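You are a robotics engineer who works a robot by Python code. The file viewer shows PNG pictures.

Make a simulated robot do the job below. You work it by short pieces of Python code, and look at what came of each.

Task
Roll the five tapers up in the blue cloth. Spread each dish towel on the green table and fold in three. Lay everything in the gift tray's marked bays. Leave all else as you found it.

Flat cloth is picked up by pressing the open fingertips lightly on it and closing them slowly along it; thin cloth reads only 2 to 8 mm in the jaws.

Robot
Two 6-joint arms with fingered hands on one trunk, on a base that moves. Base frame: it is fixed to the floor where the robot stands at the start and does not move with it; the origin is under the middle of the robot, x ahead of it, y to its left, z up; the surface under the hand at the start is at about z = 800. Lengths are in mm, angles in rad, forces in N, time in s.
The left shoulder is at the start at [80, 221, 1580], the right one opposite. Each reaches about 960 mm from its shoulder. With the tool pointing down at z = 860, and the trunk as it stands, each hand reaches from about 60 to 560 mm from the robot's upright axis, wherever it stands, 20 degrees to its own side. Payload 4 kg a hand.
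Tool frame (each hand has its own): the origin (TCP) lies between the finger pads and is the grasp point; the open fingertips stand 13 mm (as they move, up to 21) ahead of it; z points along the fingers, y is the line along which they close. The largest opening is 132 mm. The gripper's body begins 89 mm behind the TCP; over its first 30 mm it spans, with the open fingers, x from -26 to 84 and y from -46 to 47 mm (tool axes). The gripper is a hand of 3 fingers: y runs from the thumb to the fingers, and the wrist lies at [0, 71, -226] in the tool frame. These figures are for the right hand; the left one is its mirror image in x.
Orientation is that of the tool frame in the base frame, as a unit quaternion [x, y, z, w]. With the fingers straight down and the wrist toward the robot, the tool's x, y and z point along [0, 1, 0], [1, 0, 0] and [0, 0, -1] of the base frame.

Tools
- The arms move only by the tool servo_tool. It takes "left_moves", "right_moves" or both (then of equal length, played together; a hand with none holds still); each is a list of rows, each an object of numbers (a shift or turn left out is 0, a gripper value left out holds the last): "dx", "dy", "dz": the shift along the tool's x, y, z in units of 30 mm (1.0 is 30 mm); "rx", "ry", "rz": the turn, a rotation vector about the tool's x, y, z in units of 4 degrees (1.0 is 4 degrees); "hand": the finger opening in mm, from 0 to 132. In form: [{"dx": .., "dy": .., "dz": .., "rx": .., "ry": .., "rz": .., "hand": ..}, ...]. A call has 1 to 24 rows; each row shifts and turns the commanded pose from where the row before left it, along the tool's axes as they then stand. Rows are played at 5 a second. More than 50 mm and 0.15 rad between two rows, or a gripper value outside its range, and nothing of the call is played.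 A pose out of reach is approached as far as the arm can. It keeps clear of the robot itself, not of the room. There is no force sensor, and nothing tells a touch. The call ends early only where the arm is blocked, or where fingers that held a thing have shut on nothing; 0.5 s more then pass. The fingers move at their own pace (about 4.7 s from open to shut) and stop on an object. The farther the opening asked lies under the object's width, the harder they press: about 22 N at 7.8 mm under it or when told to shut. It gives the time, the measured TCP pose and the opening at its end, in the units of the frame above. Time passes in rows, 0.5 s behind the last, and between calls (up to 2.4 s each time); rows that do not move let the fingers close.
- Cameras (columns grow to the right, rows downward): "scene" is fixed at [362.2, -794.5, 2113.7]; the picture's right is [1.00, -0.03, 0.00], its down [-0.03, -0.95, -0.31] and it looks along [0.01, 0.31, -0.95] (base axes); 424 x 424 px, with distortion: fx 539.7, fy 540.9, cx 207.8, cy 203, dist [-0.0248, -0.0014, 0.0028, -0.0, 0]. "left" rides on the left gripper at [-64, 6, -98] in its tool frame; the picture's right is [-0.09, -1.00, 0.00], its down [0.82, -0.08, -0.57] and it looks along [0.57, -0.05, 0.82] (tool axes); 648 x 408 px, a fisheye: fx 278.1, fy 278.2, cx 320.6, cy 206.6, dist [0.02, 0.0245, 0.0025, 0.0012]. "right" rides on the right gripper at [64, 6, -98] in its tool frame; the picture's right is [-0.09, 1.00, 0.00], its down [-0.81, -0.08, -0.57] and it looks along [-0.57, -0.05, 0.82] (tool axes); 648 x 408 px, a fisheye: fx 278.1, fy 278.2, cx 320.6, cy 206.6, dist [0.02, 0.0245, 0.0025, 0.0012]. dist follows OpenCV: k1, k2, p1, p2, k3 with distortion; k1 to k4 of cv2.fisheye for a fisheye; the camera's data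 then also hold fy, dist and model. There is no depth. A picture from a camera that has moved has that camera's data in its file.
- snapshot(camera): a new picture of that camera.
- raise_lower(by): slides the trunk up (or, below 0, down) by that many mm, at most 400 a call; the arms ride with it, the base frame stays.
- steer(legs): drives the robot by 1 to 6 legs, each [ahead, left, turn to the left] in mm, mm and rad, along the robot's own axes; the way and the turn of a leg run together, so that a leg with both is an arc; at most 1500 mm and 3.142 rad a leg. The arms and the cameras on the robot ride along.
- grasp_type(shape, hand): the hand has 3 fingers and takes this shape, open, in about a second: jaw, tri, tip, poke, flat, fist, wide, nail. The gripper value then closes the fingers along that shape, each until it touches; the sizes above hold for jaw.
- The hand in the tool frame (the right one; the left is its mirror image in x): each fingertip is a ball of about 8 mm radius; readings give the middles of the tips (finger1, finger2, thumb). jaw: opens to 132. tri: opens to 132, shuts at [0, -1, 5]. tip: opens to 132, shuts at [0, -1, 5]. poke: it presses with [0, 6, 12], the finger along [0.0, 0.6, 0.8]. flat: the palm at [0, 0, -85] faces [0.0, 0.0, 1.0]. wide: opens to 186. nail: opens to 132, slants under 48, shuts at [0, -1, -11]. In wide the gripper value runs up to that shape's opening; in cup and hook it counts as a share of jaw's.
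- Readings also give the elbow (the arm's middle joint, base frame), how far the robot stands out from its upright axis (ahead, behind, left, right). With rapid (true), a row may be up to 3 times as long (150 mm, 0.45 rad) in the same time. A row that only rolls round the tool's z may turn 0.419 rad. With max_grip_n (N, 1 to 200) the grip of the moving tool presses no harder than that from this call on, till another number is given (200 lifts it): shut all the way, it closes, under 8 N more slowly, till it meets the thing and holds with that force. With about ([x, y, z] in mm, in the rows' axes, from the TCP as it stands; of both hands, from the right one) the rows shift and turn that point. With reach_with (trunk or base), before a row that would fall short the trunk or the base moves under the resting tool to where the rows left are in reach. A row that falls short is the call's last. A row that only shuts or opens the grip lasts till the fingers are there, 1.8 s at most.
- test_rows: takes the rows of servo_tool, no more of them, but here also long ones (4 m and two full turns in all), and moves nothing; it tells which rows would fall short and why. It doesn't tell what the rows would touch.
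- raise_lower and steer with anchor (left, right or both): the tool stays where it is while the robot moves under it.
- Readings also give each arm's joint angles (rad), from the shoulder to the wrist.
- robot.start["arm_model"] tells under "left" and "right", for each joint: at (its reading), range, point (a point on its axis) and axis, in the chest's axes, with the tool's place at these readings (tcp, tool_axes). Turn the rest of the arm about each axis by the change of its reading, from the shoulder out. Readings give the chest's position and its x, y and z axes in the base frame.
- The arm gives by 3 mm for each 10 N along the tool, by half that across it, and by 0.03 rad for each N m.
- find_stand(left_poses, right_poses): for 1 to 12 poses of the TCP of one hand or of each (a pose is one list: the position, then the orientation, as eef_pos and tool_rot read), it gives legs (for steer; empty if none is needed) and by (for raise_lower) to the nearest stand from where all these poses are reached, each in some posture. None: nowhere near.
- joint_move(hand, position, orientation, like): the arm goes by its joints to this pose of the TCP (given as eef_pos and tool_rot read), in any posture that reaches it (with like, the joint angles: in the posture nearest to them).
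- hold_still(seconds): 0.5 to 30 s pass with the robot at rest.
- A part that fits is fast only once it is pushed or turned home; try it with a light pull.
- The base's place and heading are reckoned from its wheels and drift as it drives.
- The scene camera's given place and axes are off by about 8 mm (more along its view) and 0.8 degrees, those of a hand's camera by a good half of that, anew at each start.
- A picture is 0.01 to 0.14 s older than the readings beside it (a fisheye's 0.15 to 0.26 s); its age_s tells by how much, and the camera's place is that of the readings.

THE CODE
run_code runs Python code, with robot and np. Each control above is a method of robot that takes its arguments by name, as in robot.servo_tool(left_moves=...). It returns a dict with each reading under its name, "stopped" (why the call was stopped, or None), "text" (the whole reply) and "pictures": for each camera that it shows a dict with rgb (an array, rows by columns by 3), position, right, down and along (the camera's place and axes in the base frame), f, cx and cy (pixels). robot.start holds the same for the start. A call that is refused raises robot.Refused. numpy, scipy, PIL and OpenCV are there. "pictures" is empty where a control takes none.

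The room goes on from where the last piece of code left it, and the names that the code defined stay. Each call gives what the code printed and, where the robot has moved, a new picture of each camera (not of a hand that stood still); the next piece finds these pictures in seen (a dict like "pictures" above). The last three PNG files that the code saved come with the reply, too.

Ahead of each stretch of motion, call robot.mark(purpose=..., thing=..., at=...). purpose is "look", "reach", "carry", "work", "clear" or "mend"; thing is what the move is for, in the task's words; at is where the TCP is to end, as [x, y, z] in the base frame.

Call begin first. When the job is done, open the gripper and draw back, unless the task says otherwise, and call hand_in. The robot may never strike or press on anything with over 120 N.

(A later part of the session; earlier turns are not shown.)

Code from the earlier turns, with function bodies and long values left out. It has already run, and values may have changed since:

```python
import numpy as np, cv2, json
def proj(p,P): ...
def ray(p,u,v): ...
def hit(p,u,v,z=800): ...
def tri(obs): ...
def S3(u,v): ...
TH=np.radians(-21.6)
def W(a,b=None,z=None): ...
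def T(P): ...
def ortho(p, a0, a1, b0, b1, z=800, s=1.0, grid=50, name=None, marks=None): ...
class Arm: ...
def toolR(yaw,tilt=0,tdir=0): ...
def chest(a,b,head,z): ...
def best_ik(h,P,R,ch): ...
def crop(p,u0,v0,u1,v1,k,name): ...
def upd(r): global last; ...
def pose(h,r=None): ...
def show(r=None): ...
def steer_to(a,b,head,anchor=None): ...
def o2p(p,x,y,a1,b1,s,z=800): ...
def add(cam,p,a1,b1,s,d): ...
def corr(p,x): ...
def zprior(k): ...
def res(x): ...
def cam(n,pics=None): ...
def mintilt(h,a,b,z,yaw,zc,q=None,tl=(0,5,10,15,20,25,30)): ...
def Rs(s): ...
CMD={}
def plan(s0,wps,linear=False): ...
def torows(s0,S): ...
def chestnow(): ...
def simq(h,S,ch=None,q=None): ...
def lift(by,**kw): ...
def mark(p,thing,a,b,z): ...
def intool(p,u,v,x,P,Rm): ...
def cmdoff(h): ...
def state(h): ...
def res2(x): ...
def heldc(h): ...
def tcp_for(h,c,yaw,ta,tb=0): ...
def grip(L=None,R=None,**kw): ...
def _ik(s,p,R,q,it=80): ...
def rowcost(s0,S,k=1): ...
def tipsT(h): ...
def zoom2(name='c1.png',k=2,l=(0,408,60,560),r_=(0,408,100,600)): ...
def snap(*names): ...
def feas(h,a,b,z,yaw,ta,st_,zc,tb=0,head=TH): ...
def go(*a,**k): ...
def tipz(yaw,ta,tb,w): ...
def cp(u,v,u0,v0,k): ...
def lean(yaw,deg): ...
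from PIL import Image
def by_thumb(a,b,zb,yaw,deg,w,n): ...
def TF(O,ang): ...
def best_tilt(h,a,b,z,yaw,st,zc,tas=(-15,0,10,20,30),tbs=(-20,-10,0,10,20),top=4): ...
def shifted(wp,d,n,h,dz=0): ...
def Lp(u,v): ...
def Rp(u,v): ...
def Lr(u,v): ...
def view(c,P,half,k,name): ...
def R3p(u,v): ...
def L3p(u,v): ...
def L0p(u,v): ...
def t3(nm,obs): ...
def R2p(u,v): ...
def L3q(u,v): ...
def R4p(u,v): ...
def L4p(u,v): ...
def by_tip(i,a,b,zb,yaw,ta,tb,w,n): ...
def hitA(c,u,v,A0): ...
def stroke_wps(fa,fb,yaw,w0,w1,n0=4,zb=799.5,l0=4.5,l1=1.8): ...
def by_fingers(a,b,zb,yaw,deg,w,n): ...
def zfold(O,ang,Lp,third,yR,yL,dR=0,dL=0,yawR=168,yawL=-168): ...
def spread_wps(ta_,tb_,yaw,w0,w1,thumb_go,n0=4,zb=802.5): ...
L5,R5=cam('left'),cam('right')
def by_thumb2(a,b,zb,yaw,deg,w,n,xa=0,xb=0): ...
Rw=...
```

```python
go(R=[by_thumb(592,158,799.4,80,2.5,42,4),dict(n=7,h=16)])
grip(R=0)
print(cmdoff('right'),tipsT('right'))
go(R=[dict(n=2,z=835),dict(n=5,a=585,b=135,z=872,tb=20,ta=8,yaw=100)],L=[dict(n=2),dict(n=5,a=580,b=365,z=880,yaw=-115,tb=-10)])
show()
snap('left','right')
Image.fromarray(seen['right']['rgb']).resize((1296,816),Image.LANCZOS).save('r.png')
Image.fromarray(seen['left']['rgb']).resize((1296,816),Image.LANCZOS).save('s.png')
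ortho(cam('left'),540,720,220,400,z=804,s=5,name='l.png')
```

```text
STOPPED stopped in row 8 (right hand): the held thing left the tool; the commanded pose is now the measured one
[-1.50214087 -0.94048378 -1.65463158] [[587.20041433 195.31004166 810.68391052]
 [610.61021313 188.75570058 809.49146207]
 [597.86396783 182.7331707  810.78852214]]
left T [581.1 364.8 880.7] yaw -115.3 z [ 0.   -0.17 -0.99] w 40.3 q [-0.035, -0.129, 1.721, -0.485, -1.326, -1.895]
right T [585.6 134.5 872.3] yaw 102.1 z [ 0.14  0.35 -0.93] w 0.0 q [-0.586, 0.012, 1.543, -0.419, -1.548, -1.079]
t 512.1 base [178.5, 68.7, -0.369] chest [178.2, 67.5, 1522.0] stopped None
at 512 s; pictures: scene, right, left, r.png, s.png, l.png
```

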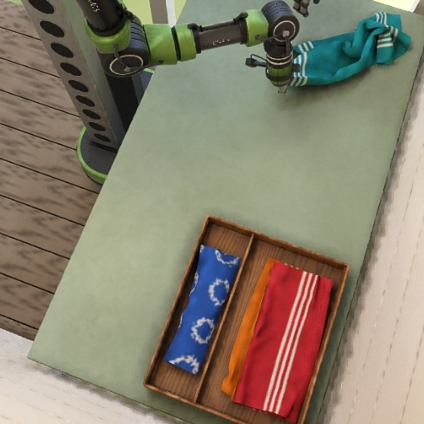

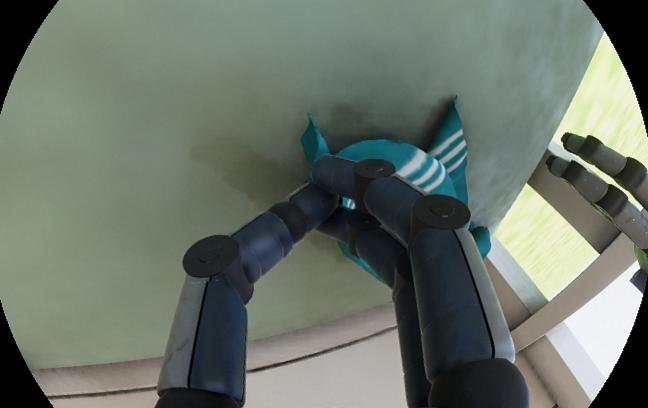

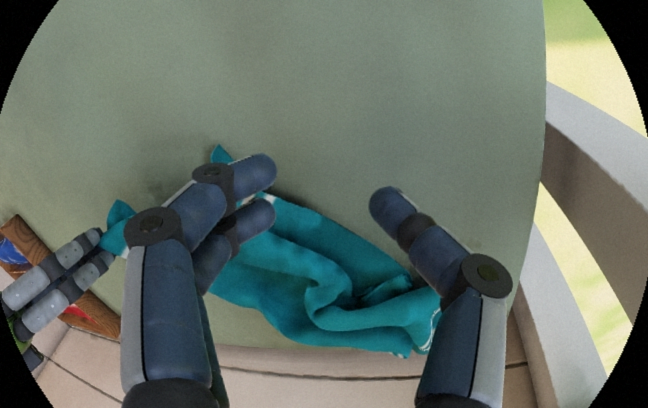

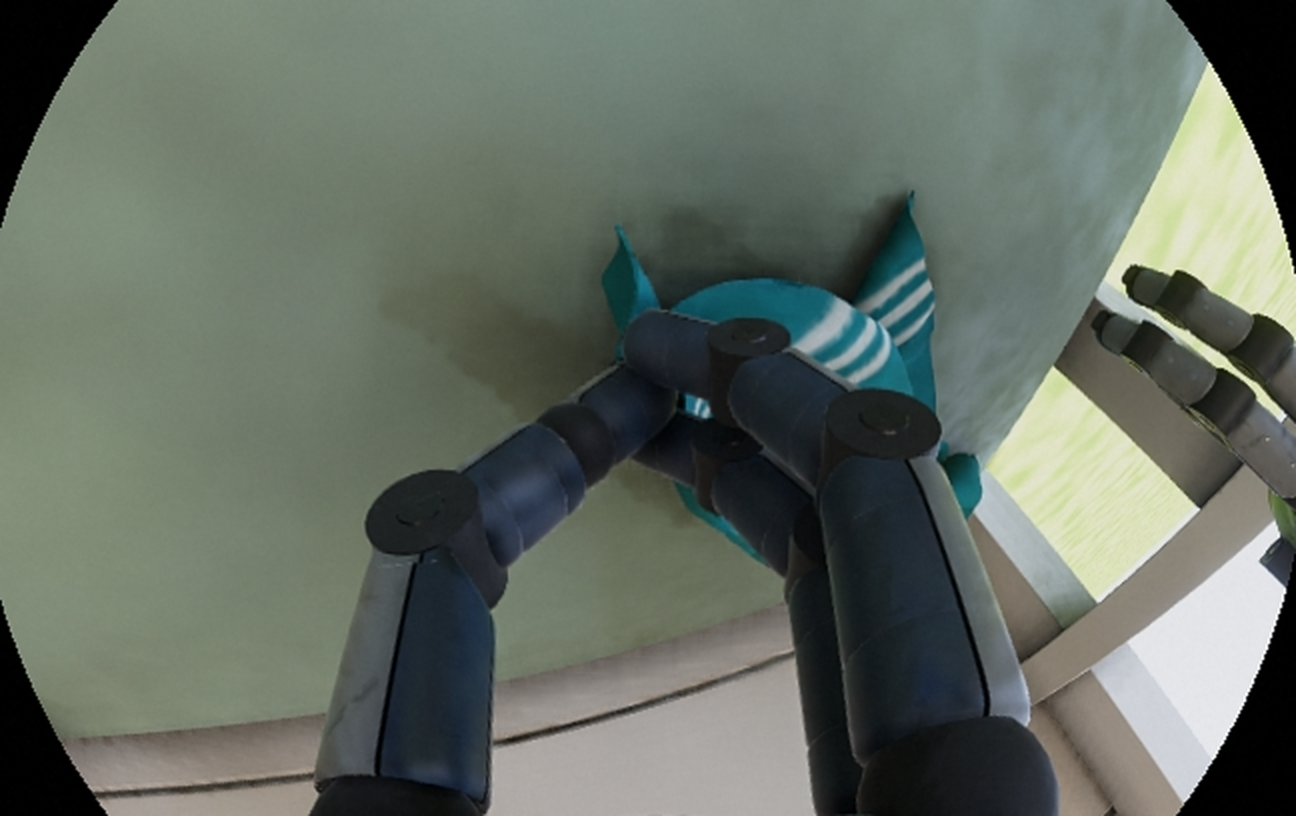

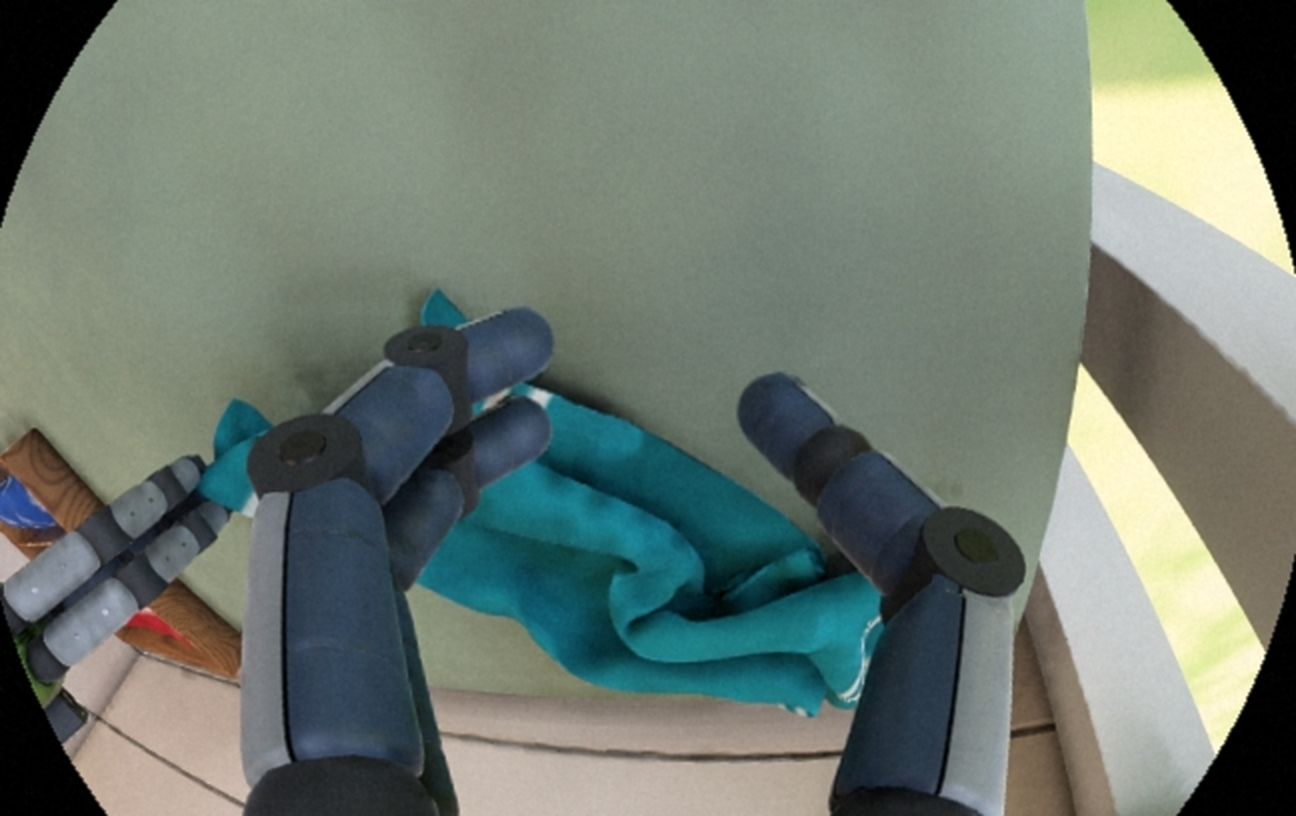

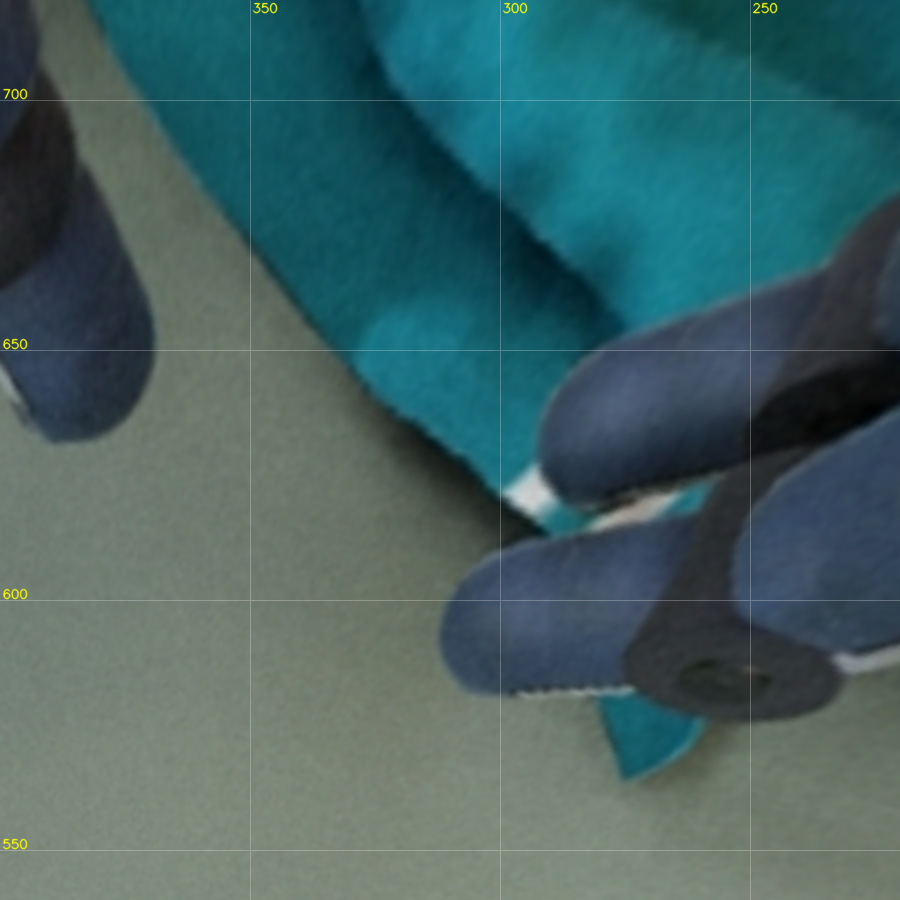

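```python
L6,R6=cam('left'),cam('right')
t3('C1 tip',[(R6,618/2,228/2),(L6,235/2,400/2)])
t3('C2 tip',[(R6,912/2,193/2),(L6,437/2,290/2)])
print(tipsT('right'))
crop(L6,70,170,170,280,9,'l.png');crop(R6,280,80,480,230,6,'r.png')
snap('scene');crop(seen['scene'],260,10,400,110,8,'s.png')
```

```text
C1 tip [568.1 144.6 825.5] [np.float64(5.4), np.float64(3.0)]
C2 tip [562.2 275.2 803.9] [np.float64(3.0), np.float64(3.2)]
[[573.22845441 138.4655746  865.91369534]
 [598.17261701 138.71257632 869.78509588]
 [585.79681622 134.7924273  869.0908435 ]]
at 512 s; pictures: l.png, r.png, s.png
```

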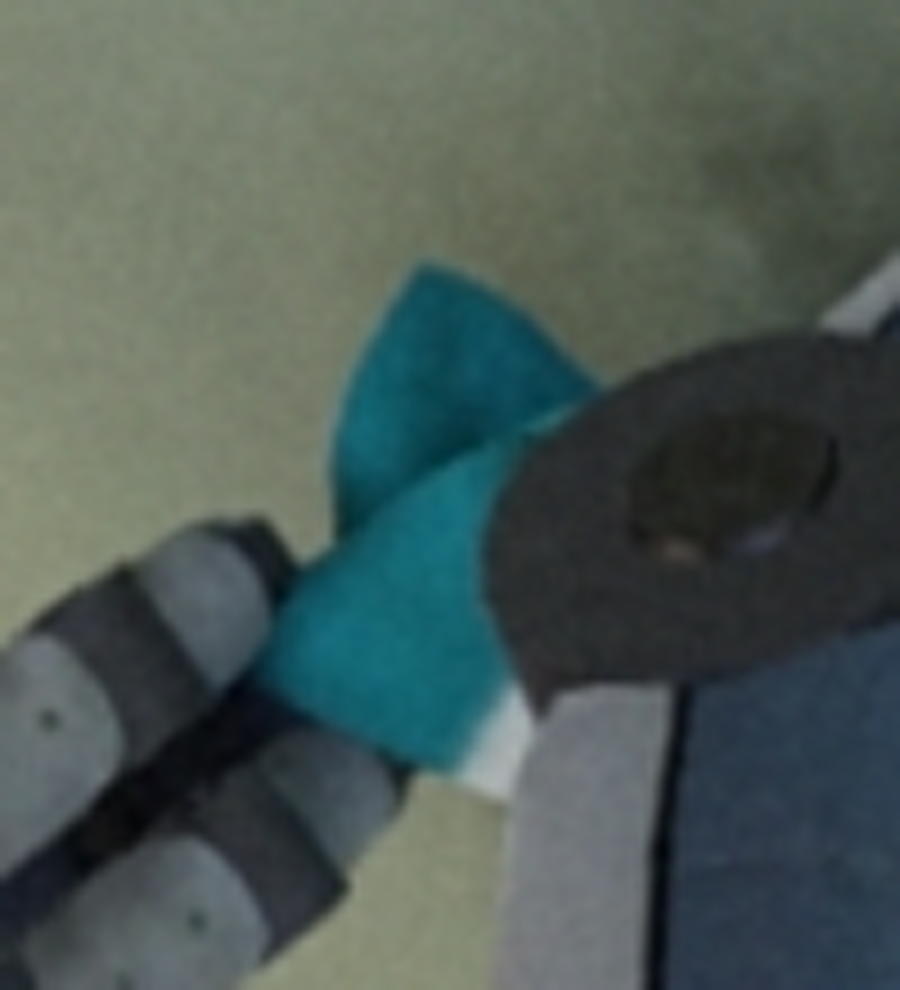

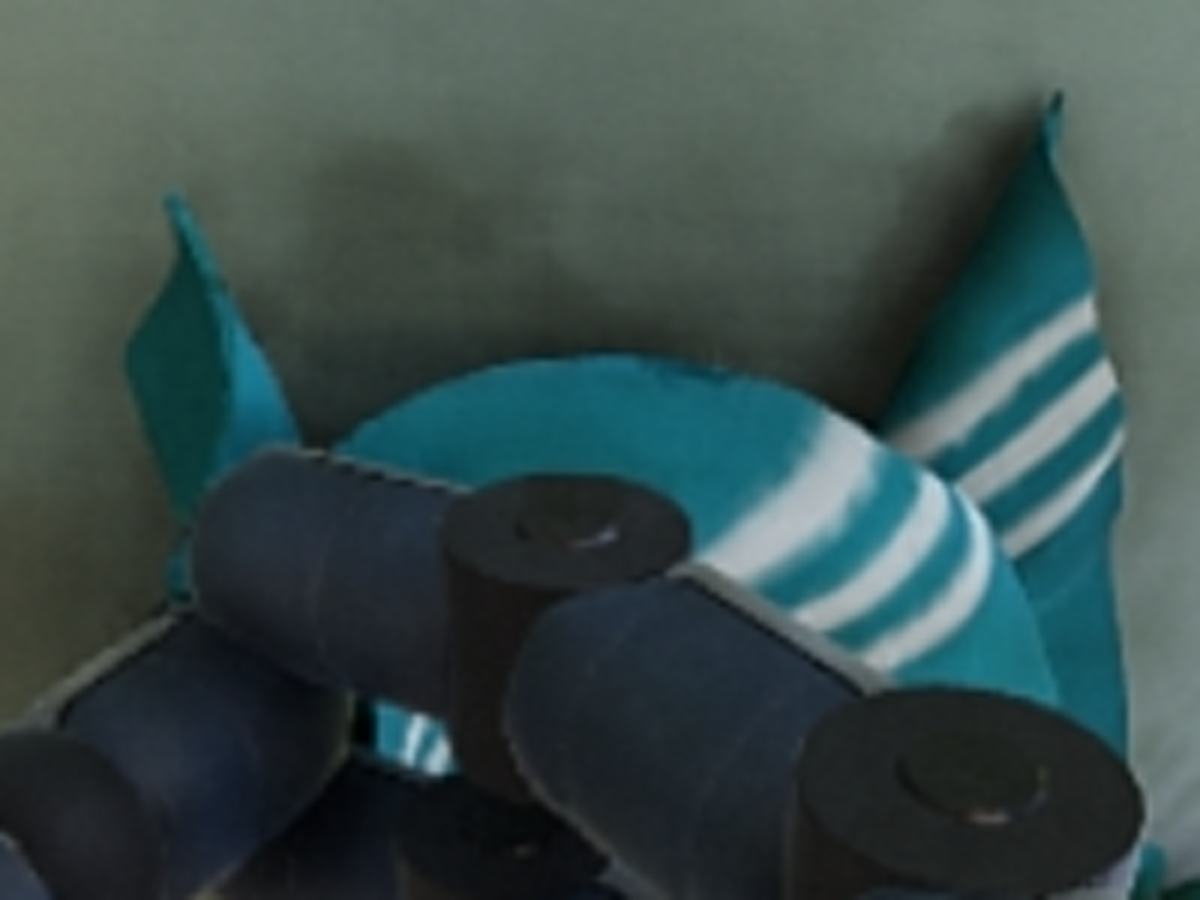

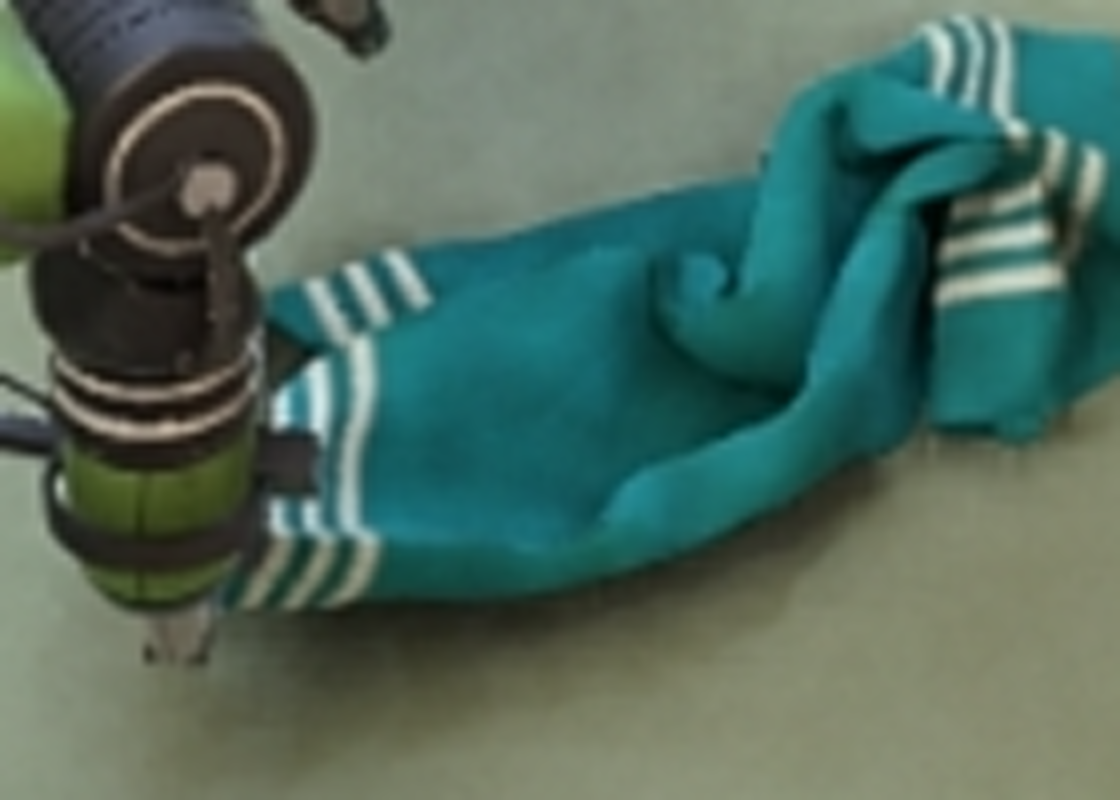

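```python
mark('mend','teal dish towel: firmer hold on the right corner',600,170,850)
go(R=[dict(n=2,a=586,b=138,z=852,tb=16),dict(n=3,a=598,b=168,z=822,tb=12,ta=4,yaw=95),dict(n=4,h=24),dict(n=4,a=592,b=160,z=856,h=46,tb=14)],L=[dict(n=6,a=560,b=395,z=885,tb=-14),dict(n=7)])
show()
snap('left','right','scene')
Image.fromarray(seen['right']['rgb']).resize((1296,816),Image.LANCZOS).save('s.png')
ortho(cam('right'),520,700,100,320,z=804,s=5,name='r.png')
ortho(cam('left'),520,700,100,320,z=804,s=5,name='l.png')
```

```text
left T [560.7 394.7 884.7] yaw -115.6 z [ 0.   -0.25 -0.97] w 40.3 q [0.115, -0.18, 1.784, -0.365, -1.278, -2.04]
right T [591.4 159.4 855.4] yaw 95.3 z [ 0.07  0.24 -0.97] w 45.8 q [-0.648, 0.168, 1.316, -0.436, -1.67, -0.969]
t 515.1 base [178.5, 68.7, -0.369] chest [178.5, 67.9, 1521.9] stopped None
at 515 s; pictures: scene, right, left, s.png, r.png, l.png
```

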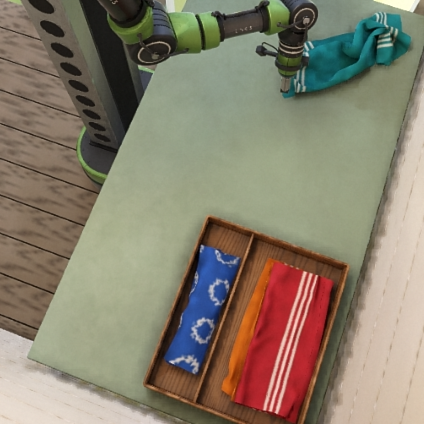

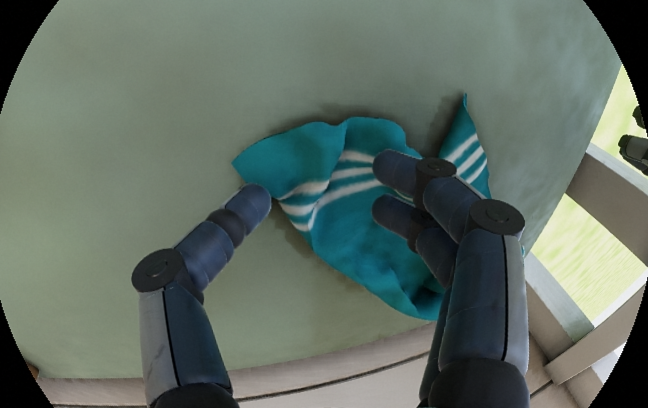

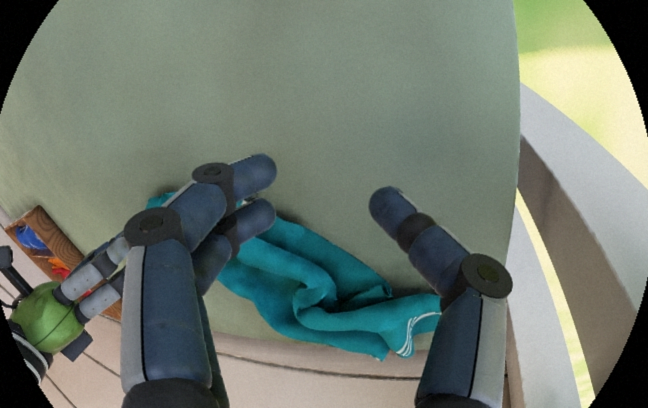

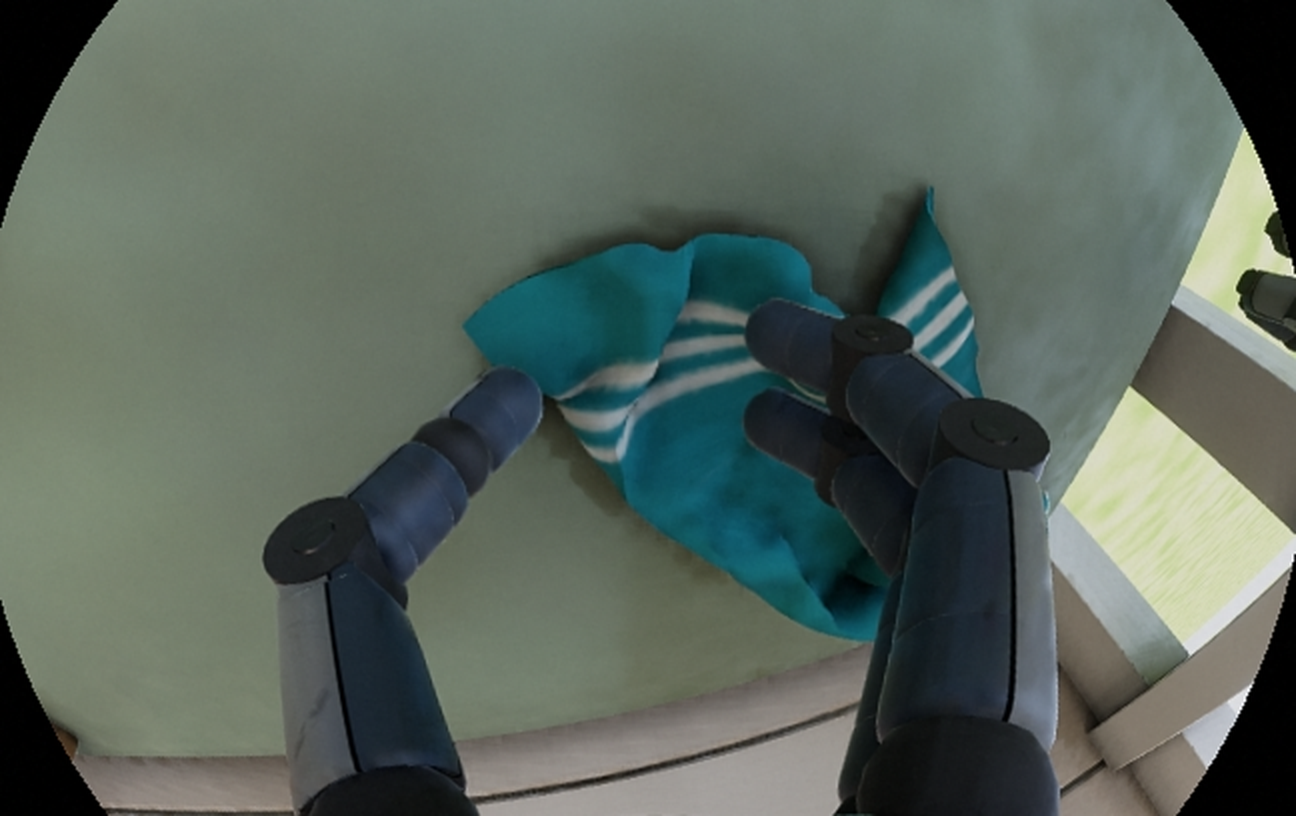

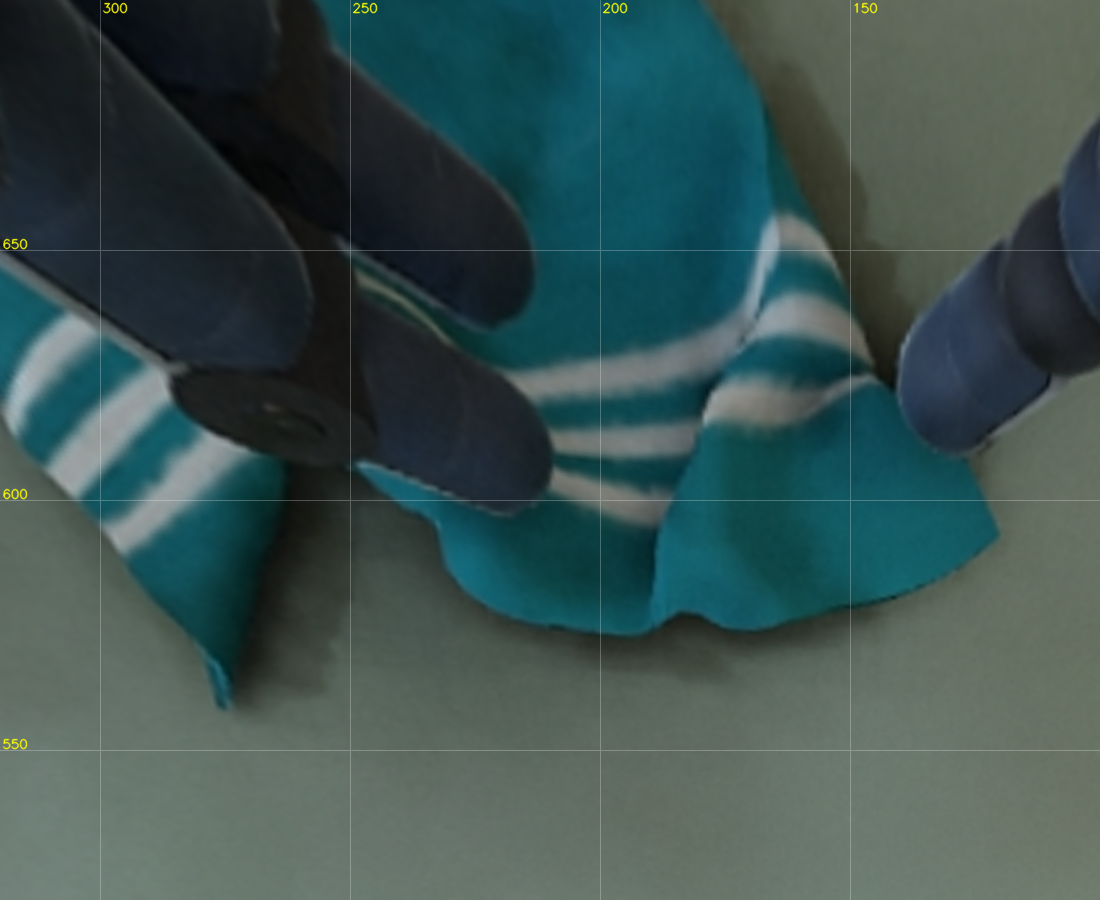

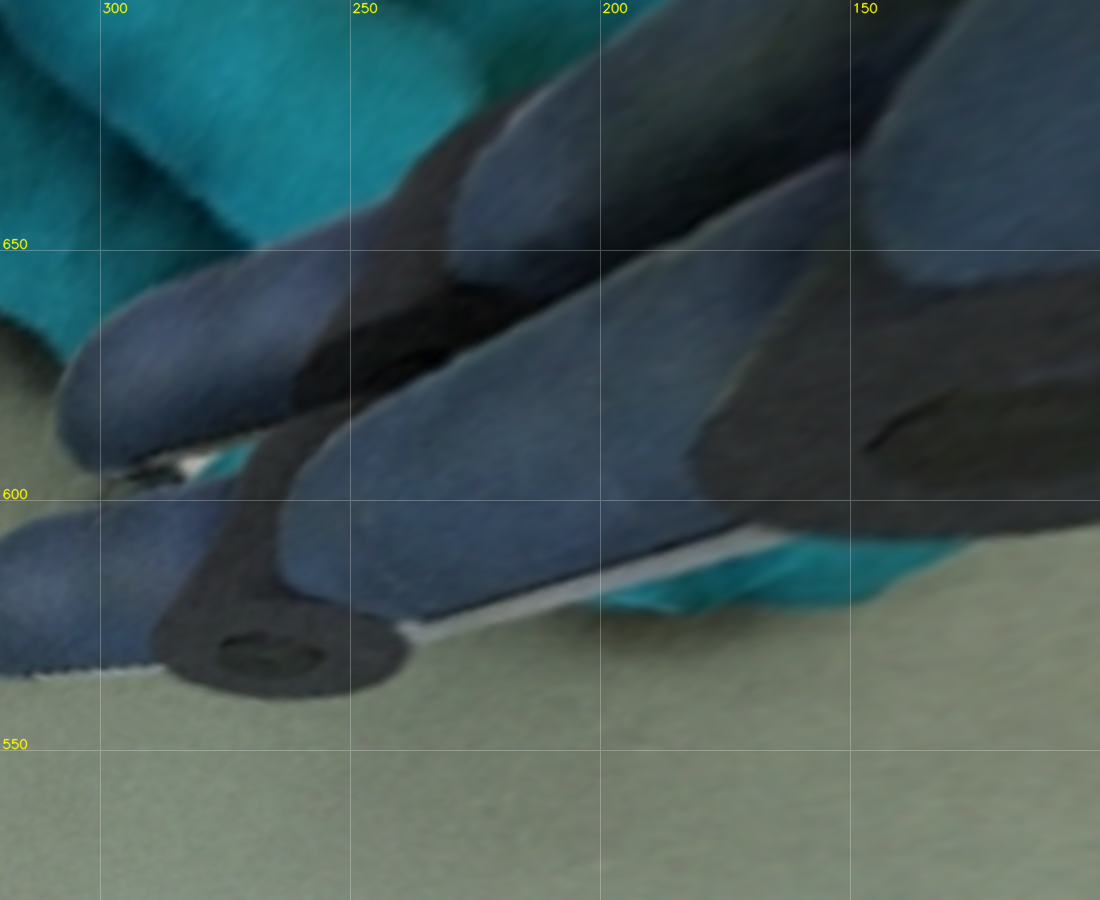

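```python
import inspect
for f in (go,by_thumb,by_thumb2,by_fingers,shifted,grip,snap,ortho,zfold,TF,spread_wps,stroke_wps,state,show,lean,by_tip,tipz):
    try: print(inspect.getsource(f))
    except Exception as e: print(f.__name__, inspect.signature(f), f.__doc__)
snap('right','left','scene')
state()
```

```text
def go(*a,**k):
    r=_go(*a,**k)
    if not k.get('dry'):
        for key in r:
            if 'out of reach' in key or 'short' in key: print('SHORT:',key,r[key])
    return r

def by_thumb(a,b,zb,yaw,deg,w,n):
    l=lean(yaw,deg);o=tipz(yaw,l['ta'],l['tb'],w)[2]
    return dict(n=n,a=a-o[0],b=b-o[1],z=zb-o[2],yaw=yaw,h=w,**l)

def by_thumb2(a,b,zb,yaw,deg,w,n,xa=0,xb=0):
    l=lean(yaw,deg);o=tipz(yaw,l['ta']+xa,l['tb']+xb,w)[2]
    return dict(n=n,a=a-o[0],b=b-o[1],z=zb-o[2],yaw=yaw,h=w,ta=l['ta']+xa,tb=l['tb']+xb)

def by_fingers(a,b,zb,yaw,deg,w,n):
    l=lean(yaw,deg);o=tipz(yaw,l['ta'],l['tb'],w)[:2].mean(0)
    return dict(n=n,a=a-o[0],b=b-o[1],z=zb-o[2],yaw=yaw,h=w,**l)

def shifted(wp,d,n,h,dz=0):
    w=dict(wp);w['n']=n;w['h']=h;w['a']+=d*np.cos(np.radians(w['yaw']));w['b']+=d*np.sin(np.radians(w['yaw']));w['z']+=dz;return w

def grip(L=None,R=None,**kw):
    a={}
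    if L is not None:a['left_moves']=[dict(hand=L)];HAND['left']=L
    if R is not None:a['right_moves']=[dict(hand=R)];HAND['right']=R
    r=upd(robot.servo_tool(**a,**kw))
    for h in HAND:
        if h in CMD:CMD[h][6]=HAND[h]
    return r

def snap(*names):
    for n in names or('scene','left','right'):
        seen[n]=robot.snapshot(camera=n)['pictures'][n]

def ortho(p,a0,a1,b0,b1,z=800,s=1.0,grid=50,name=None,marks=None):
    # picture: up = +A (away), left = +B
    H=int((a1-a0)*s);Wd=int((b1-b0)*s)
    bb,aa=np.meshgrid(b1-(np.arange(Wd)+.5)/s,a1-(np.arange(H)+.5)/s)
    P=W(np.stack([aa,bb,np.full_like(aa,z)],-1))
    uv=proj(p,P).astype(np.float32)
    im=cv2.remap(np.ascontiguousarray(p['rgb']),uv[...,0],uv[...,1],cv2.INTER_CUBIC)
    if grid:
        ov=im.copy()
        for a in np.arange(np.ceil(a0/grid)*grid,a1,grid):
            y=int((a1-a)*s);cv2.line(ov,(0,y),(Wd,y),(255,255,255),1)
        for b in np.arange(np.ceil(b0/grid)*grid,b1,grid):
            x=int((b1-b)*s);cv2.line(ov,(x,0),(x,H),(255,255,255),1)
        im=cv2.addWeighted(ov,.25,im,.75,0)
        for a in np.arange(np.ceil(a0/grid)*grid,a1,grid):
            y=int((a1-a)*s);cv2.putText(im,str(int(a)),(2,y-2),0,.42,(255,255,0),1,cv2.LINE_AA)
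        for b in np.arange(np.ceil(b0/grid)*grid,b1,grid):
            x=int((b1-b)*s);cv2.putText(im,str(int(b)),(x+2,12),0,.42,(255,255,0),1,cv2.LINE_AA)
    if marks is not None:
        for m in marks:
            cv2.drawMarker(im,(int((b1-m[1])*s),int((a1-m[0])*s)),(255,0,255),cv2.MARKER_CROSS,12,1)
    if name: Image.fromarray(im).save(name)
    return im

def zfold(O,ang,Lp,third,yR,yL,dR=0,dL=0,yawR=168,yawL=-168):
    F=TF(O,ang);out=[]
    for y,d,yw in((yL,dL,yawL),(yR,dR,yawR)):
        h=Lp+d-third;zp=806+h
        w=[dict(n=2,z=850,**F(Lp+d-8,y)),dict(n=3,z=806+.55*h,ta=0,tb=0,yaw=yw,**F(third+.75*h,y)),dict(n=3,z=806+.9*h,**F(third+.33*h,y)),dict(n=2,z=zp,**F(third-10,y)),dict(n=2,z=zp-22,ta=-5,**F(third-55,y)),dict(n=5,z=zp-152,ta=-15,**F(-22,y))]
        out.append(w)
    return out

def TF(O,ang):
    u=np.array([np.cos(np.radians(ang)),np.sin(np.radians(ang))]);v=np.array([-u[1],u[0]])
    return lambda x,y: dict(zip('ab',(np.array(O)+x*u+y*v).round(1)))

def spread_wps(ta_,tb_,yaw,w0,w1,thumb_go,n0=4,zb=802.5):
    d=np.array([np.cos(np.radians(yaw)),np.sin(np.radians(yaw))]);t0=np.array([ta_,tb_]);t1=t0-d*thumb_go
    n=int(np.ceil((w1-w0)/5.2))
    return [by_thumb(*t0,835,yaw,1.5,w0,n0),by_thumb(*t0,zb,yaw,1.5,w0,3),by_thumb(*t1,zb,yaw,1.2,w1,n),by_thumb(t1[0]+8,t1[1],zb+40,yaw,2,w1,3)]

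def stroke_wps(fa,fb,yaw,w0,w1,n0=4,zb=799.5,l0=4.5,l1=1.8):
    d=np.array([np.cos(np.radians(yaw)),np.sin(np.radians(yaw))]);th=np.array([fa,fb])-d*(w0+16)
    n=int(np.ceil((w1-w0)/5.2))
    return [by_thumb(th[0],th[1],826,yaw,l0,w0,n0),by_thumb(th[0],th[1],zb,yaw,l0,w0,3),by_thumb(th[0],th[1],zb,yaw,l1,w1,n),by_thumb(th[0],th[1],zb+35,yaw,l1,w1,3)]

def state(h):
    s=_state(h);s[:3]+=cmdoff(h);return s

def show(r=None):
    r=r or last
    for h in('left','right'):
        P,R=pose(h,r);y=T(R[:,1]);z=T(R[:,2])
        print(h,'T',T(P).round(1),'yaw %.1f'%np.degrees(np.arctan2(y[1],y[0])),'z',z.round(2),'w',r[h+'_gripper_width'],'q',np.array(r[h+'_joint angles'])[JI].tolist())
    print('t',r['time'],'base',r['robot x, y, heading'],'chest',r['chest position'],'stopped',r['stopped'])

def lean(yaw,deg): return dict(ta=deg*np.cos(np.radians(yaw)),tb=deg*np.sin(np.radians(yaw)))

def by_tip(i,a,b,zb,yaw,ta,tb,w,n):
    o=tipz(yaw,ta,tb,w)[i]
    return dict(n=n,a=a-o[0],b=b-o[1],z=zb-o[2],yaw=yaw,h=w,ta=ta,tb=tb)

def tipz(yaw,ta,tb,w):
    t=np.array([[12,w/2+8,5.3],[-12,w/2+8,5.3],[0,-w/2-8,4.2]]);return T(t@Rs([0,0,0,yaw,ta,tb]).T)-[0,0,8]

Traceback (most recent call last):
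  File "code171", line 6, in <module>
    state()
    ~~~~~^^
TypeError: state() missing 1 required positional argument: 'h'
at 515 s; pictures: none, as the robot has not moved
```

```python
show()
Image.fromarray(seen['right']['rgb']).resize((1296,816),Image.LANCZOS).save('r.png')
Image.fromarray(seen['left']['rgb']).resize((1296,816),Image.LANCZOS).save('l.png')
ortho(seen['scene'],230,920,-100,560,s=1.3,name='s.png');
```

```text
left T [560.7 394.7 884.7] yaw -115.6 z [ 0.   -0.25 -0.97] w 40.3 q [0.115, -0.18, 1.784, -0.365, -1.278, -2.04]
right T [591.4 159.4 855.4] yaw 95.3 z [ 0.07  0.24 -0.97] w 45.8 q [-0.648, 0.168, 1.316, -0.436, -1.67, -0.969]
t 515.1 base [178.5, 68.7, -0.369] chest [178.5, 67.9, 1521.9] stopped None
at 515 s; pictures: r.png, l.png, s.png
```

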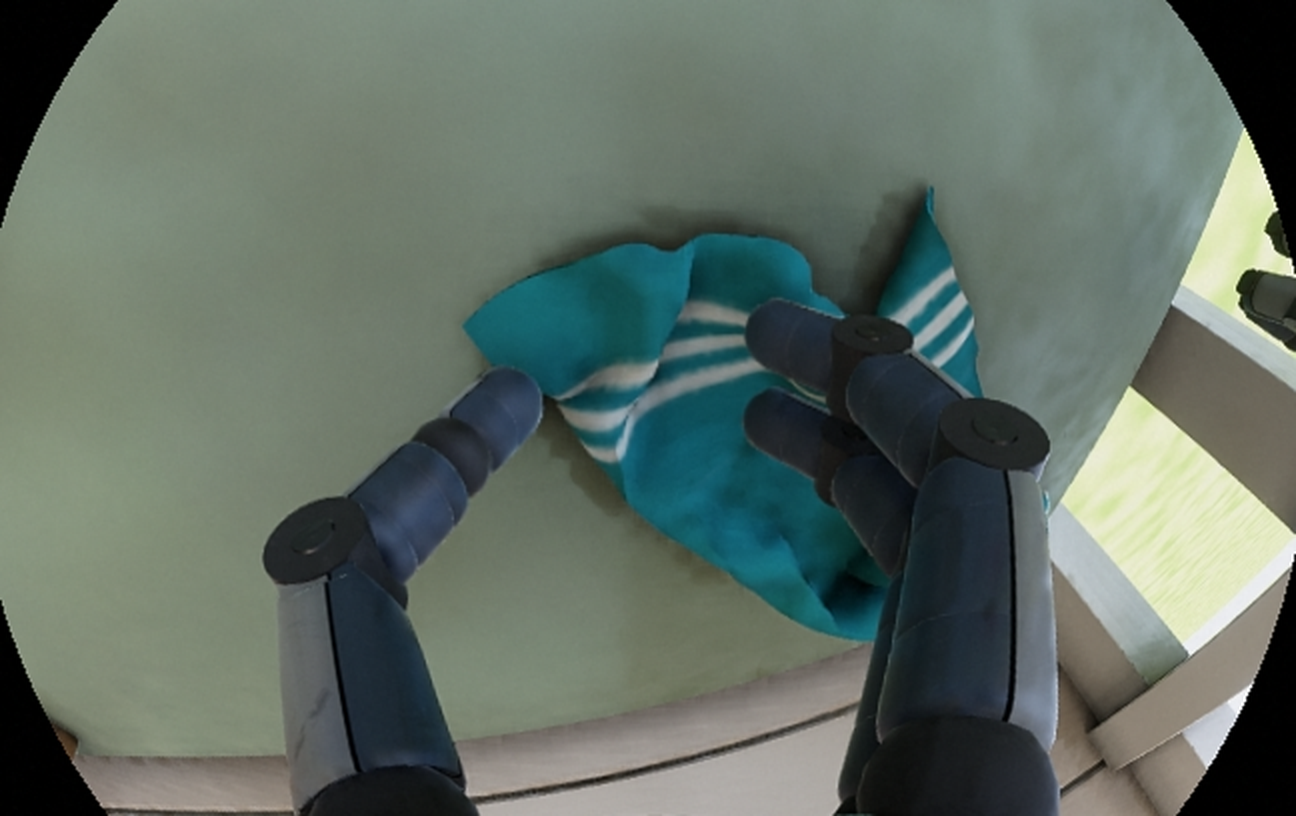

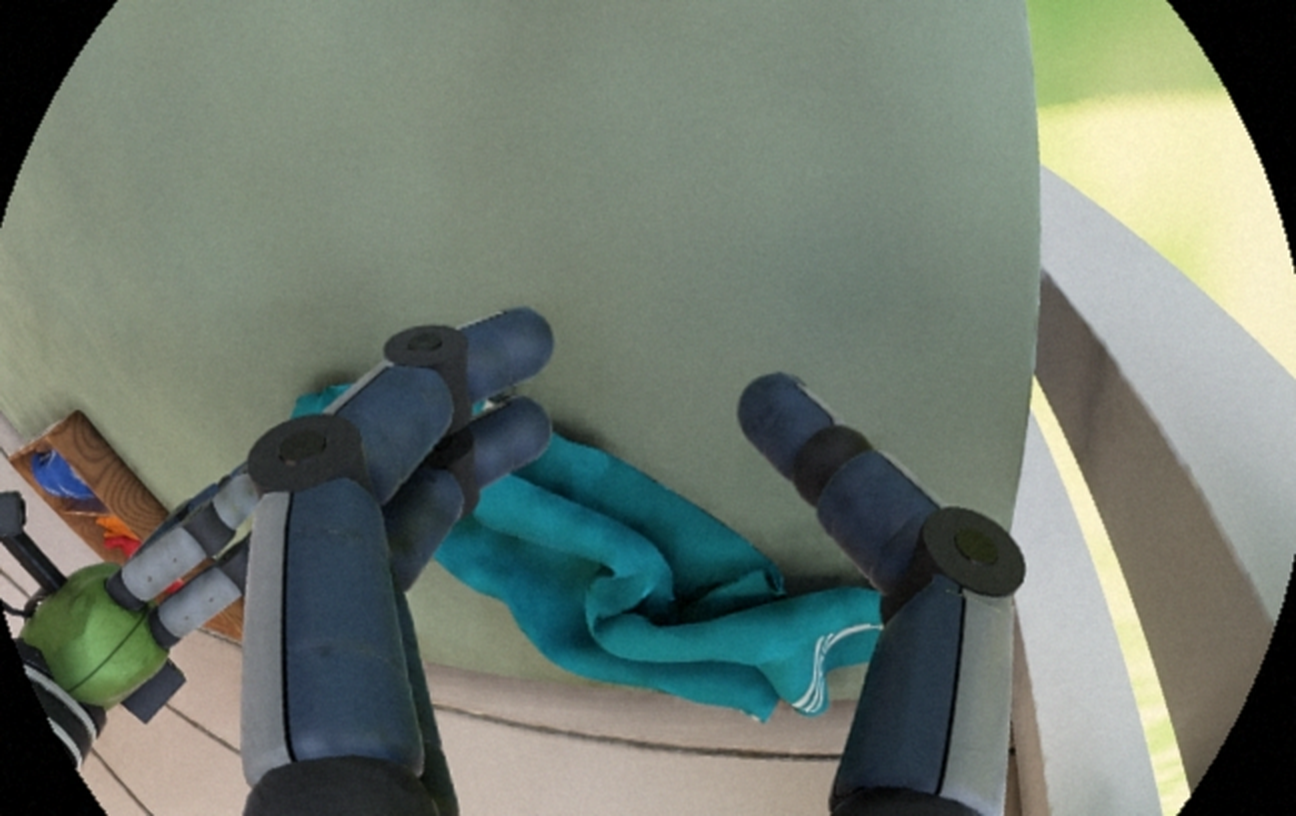

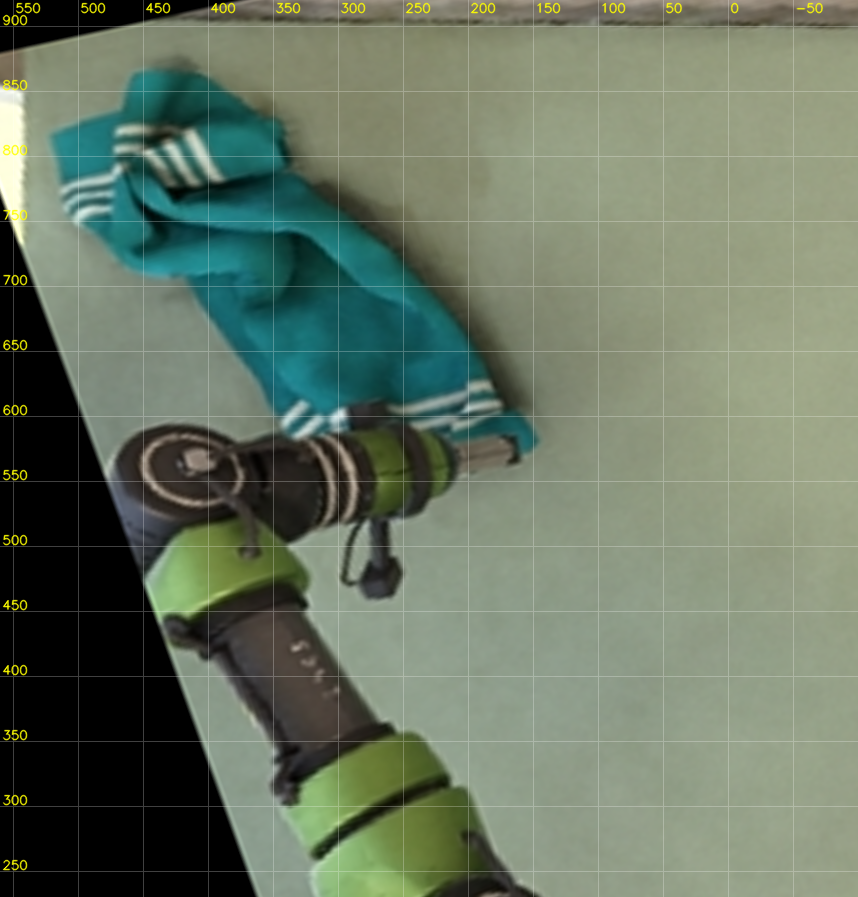

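```python
w=by_thumb(599,131,799,103,2.5,46,4)
d=np.array([np.cos(np.radians(103)),np.sin(np.radians(103))])
o=tipz(103,w['ta'],w['tb'],46)
pts=[(w['a']+x[0],w['b']+x[1]) for x in o]
print(w,pts)
ortho(cam('right'),520,700,80,340,z=803,s=4,grid=20,name='r.png',marks=pts)
ortho(cam('scene'),480,920,60,560,z=803,s=2,name='s.png');
go(R=[w],dry=True);
```

```text
{'n': 4, 'a': np.float64(592.0743658798049), 'b': np.float64(160.99821710574412), 'z': np.float64(812.5482035389692), 'yaw': 103, 'h': 46, 'ta': np.float64(-0.5623776358596626), 'tb': np.float64(2.435925161963088)} [(np.float64(573.3630748239991), np.float64(188.70078509964588)), (np.float64(596.7479563788448), np.float64(194.09961040389862)), (np.float64(599.0), np.float64(131.0))]
right n 4 ikerr 0.0 at [] qmin [-0.71  0.2   0.92 -0.57 -1.65 -1.  ] qmax [-0.66  0.34  1.24 -0.46 -1.6  -0.98] dq 0.12
every row is in reach
at 515 s; pictures: scene, r.png, s.png
```

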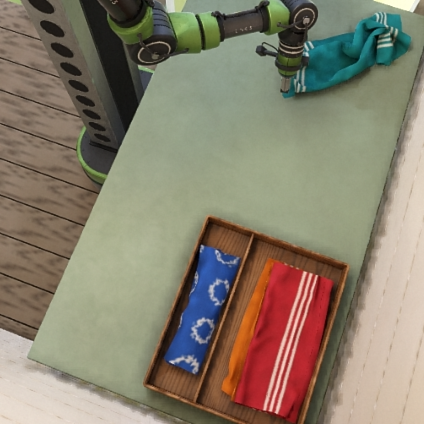

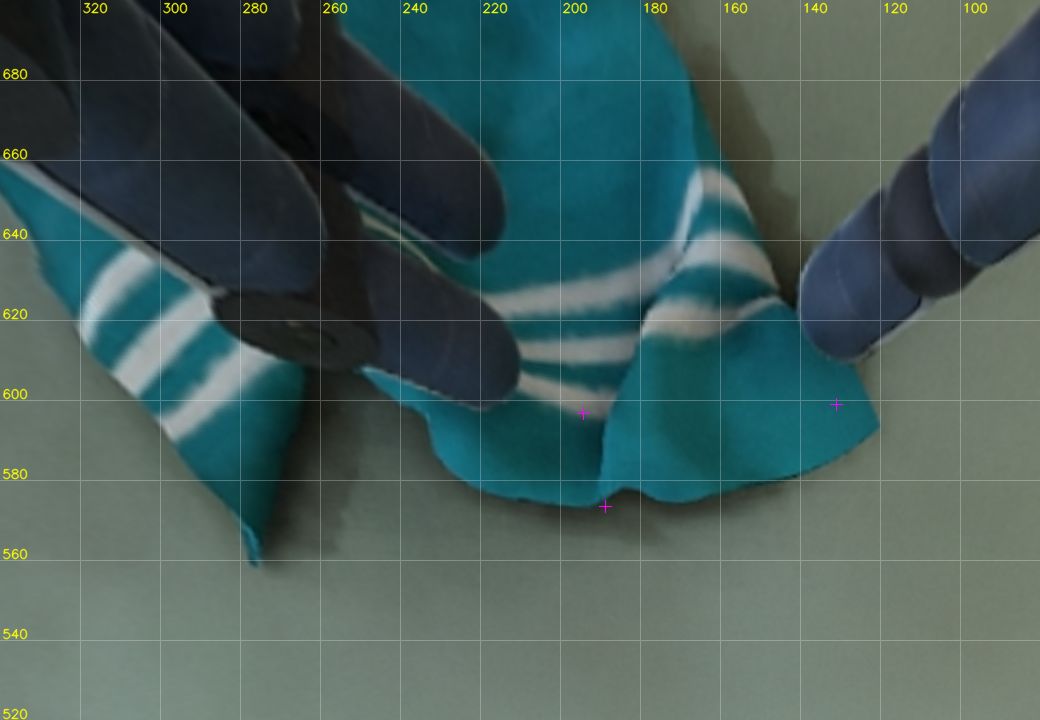

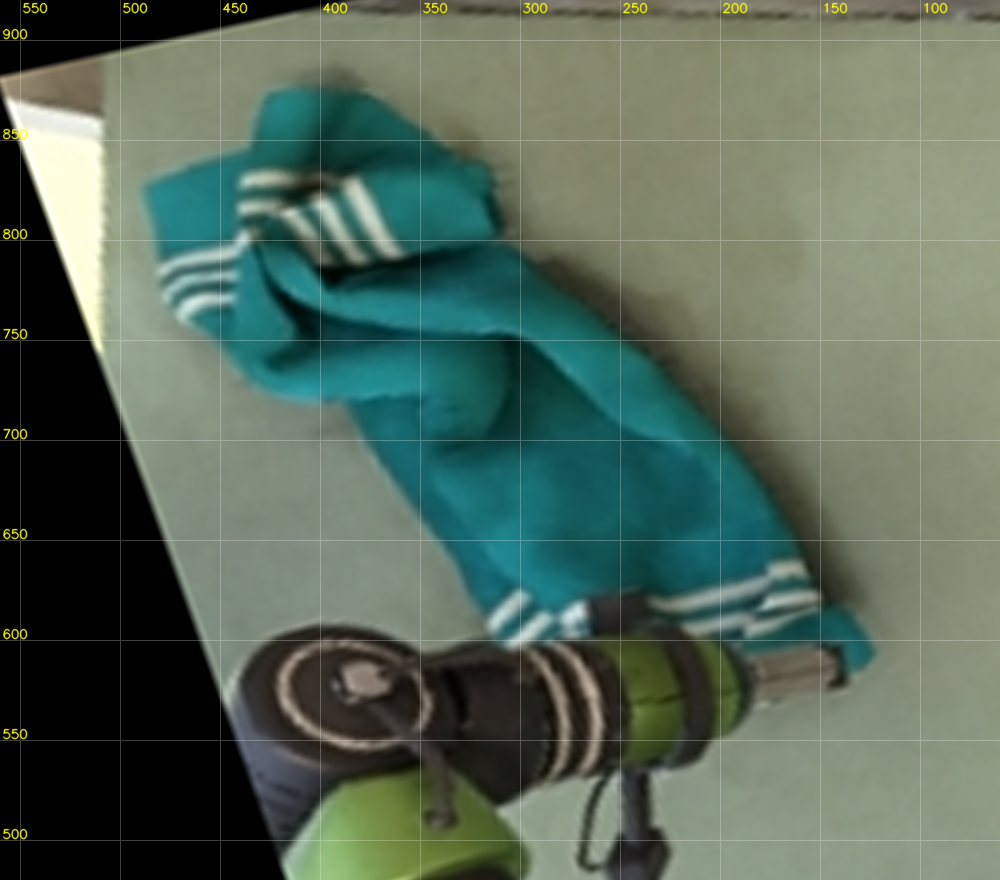

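```python
p=by_thumb(599,131,799,98,2.5,50,3)
pre=by_thumb(599,131,822,98,2.5,50,3)
mark('reach','teal dish towel corner',p['a'],p['b'],p['z'])
go(R=[pre,p,shifted(p,-6,7,16,-.7)])
show();snap('right')
crop(seen['right'],170,60,520,330,3.5,'r.png')
```

```text
left T [560.6 395.  884.6] yaw -115.6 z [ 0.   -0.25 -0.97] w 40.3 q [0.115, -0.18, 1.784, -0.365, -1.278, -2.04]
right T [595.8 158.3 814.7] yaw 98.2 z [-0.01  0.04 -1.  ] w 11.7 q [-0.696, 0.353, 0.913, -0.543, -1.639, -0.944]
t 519.2 base [178.5, 68.7, -0.369] chest [178.3, 68.5, 1522.0] stopped None
at 519 s; pictures: scene, right, r.png
```

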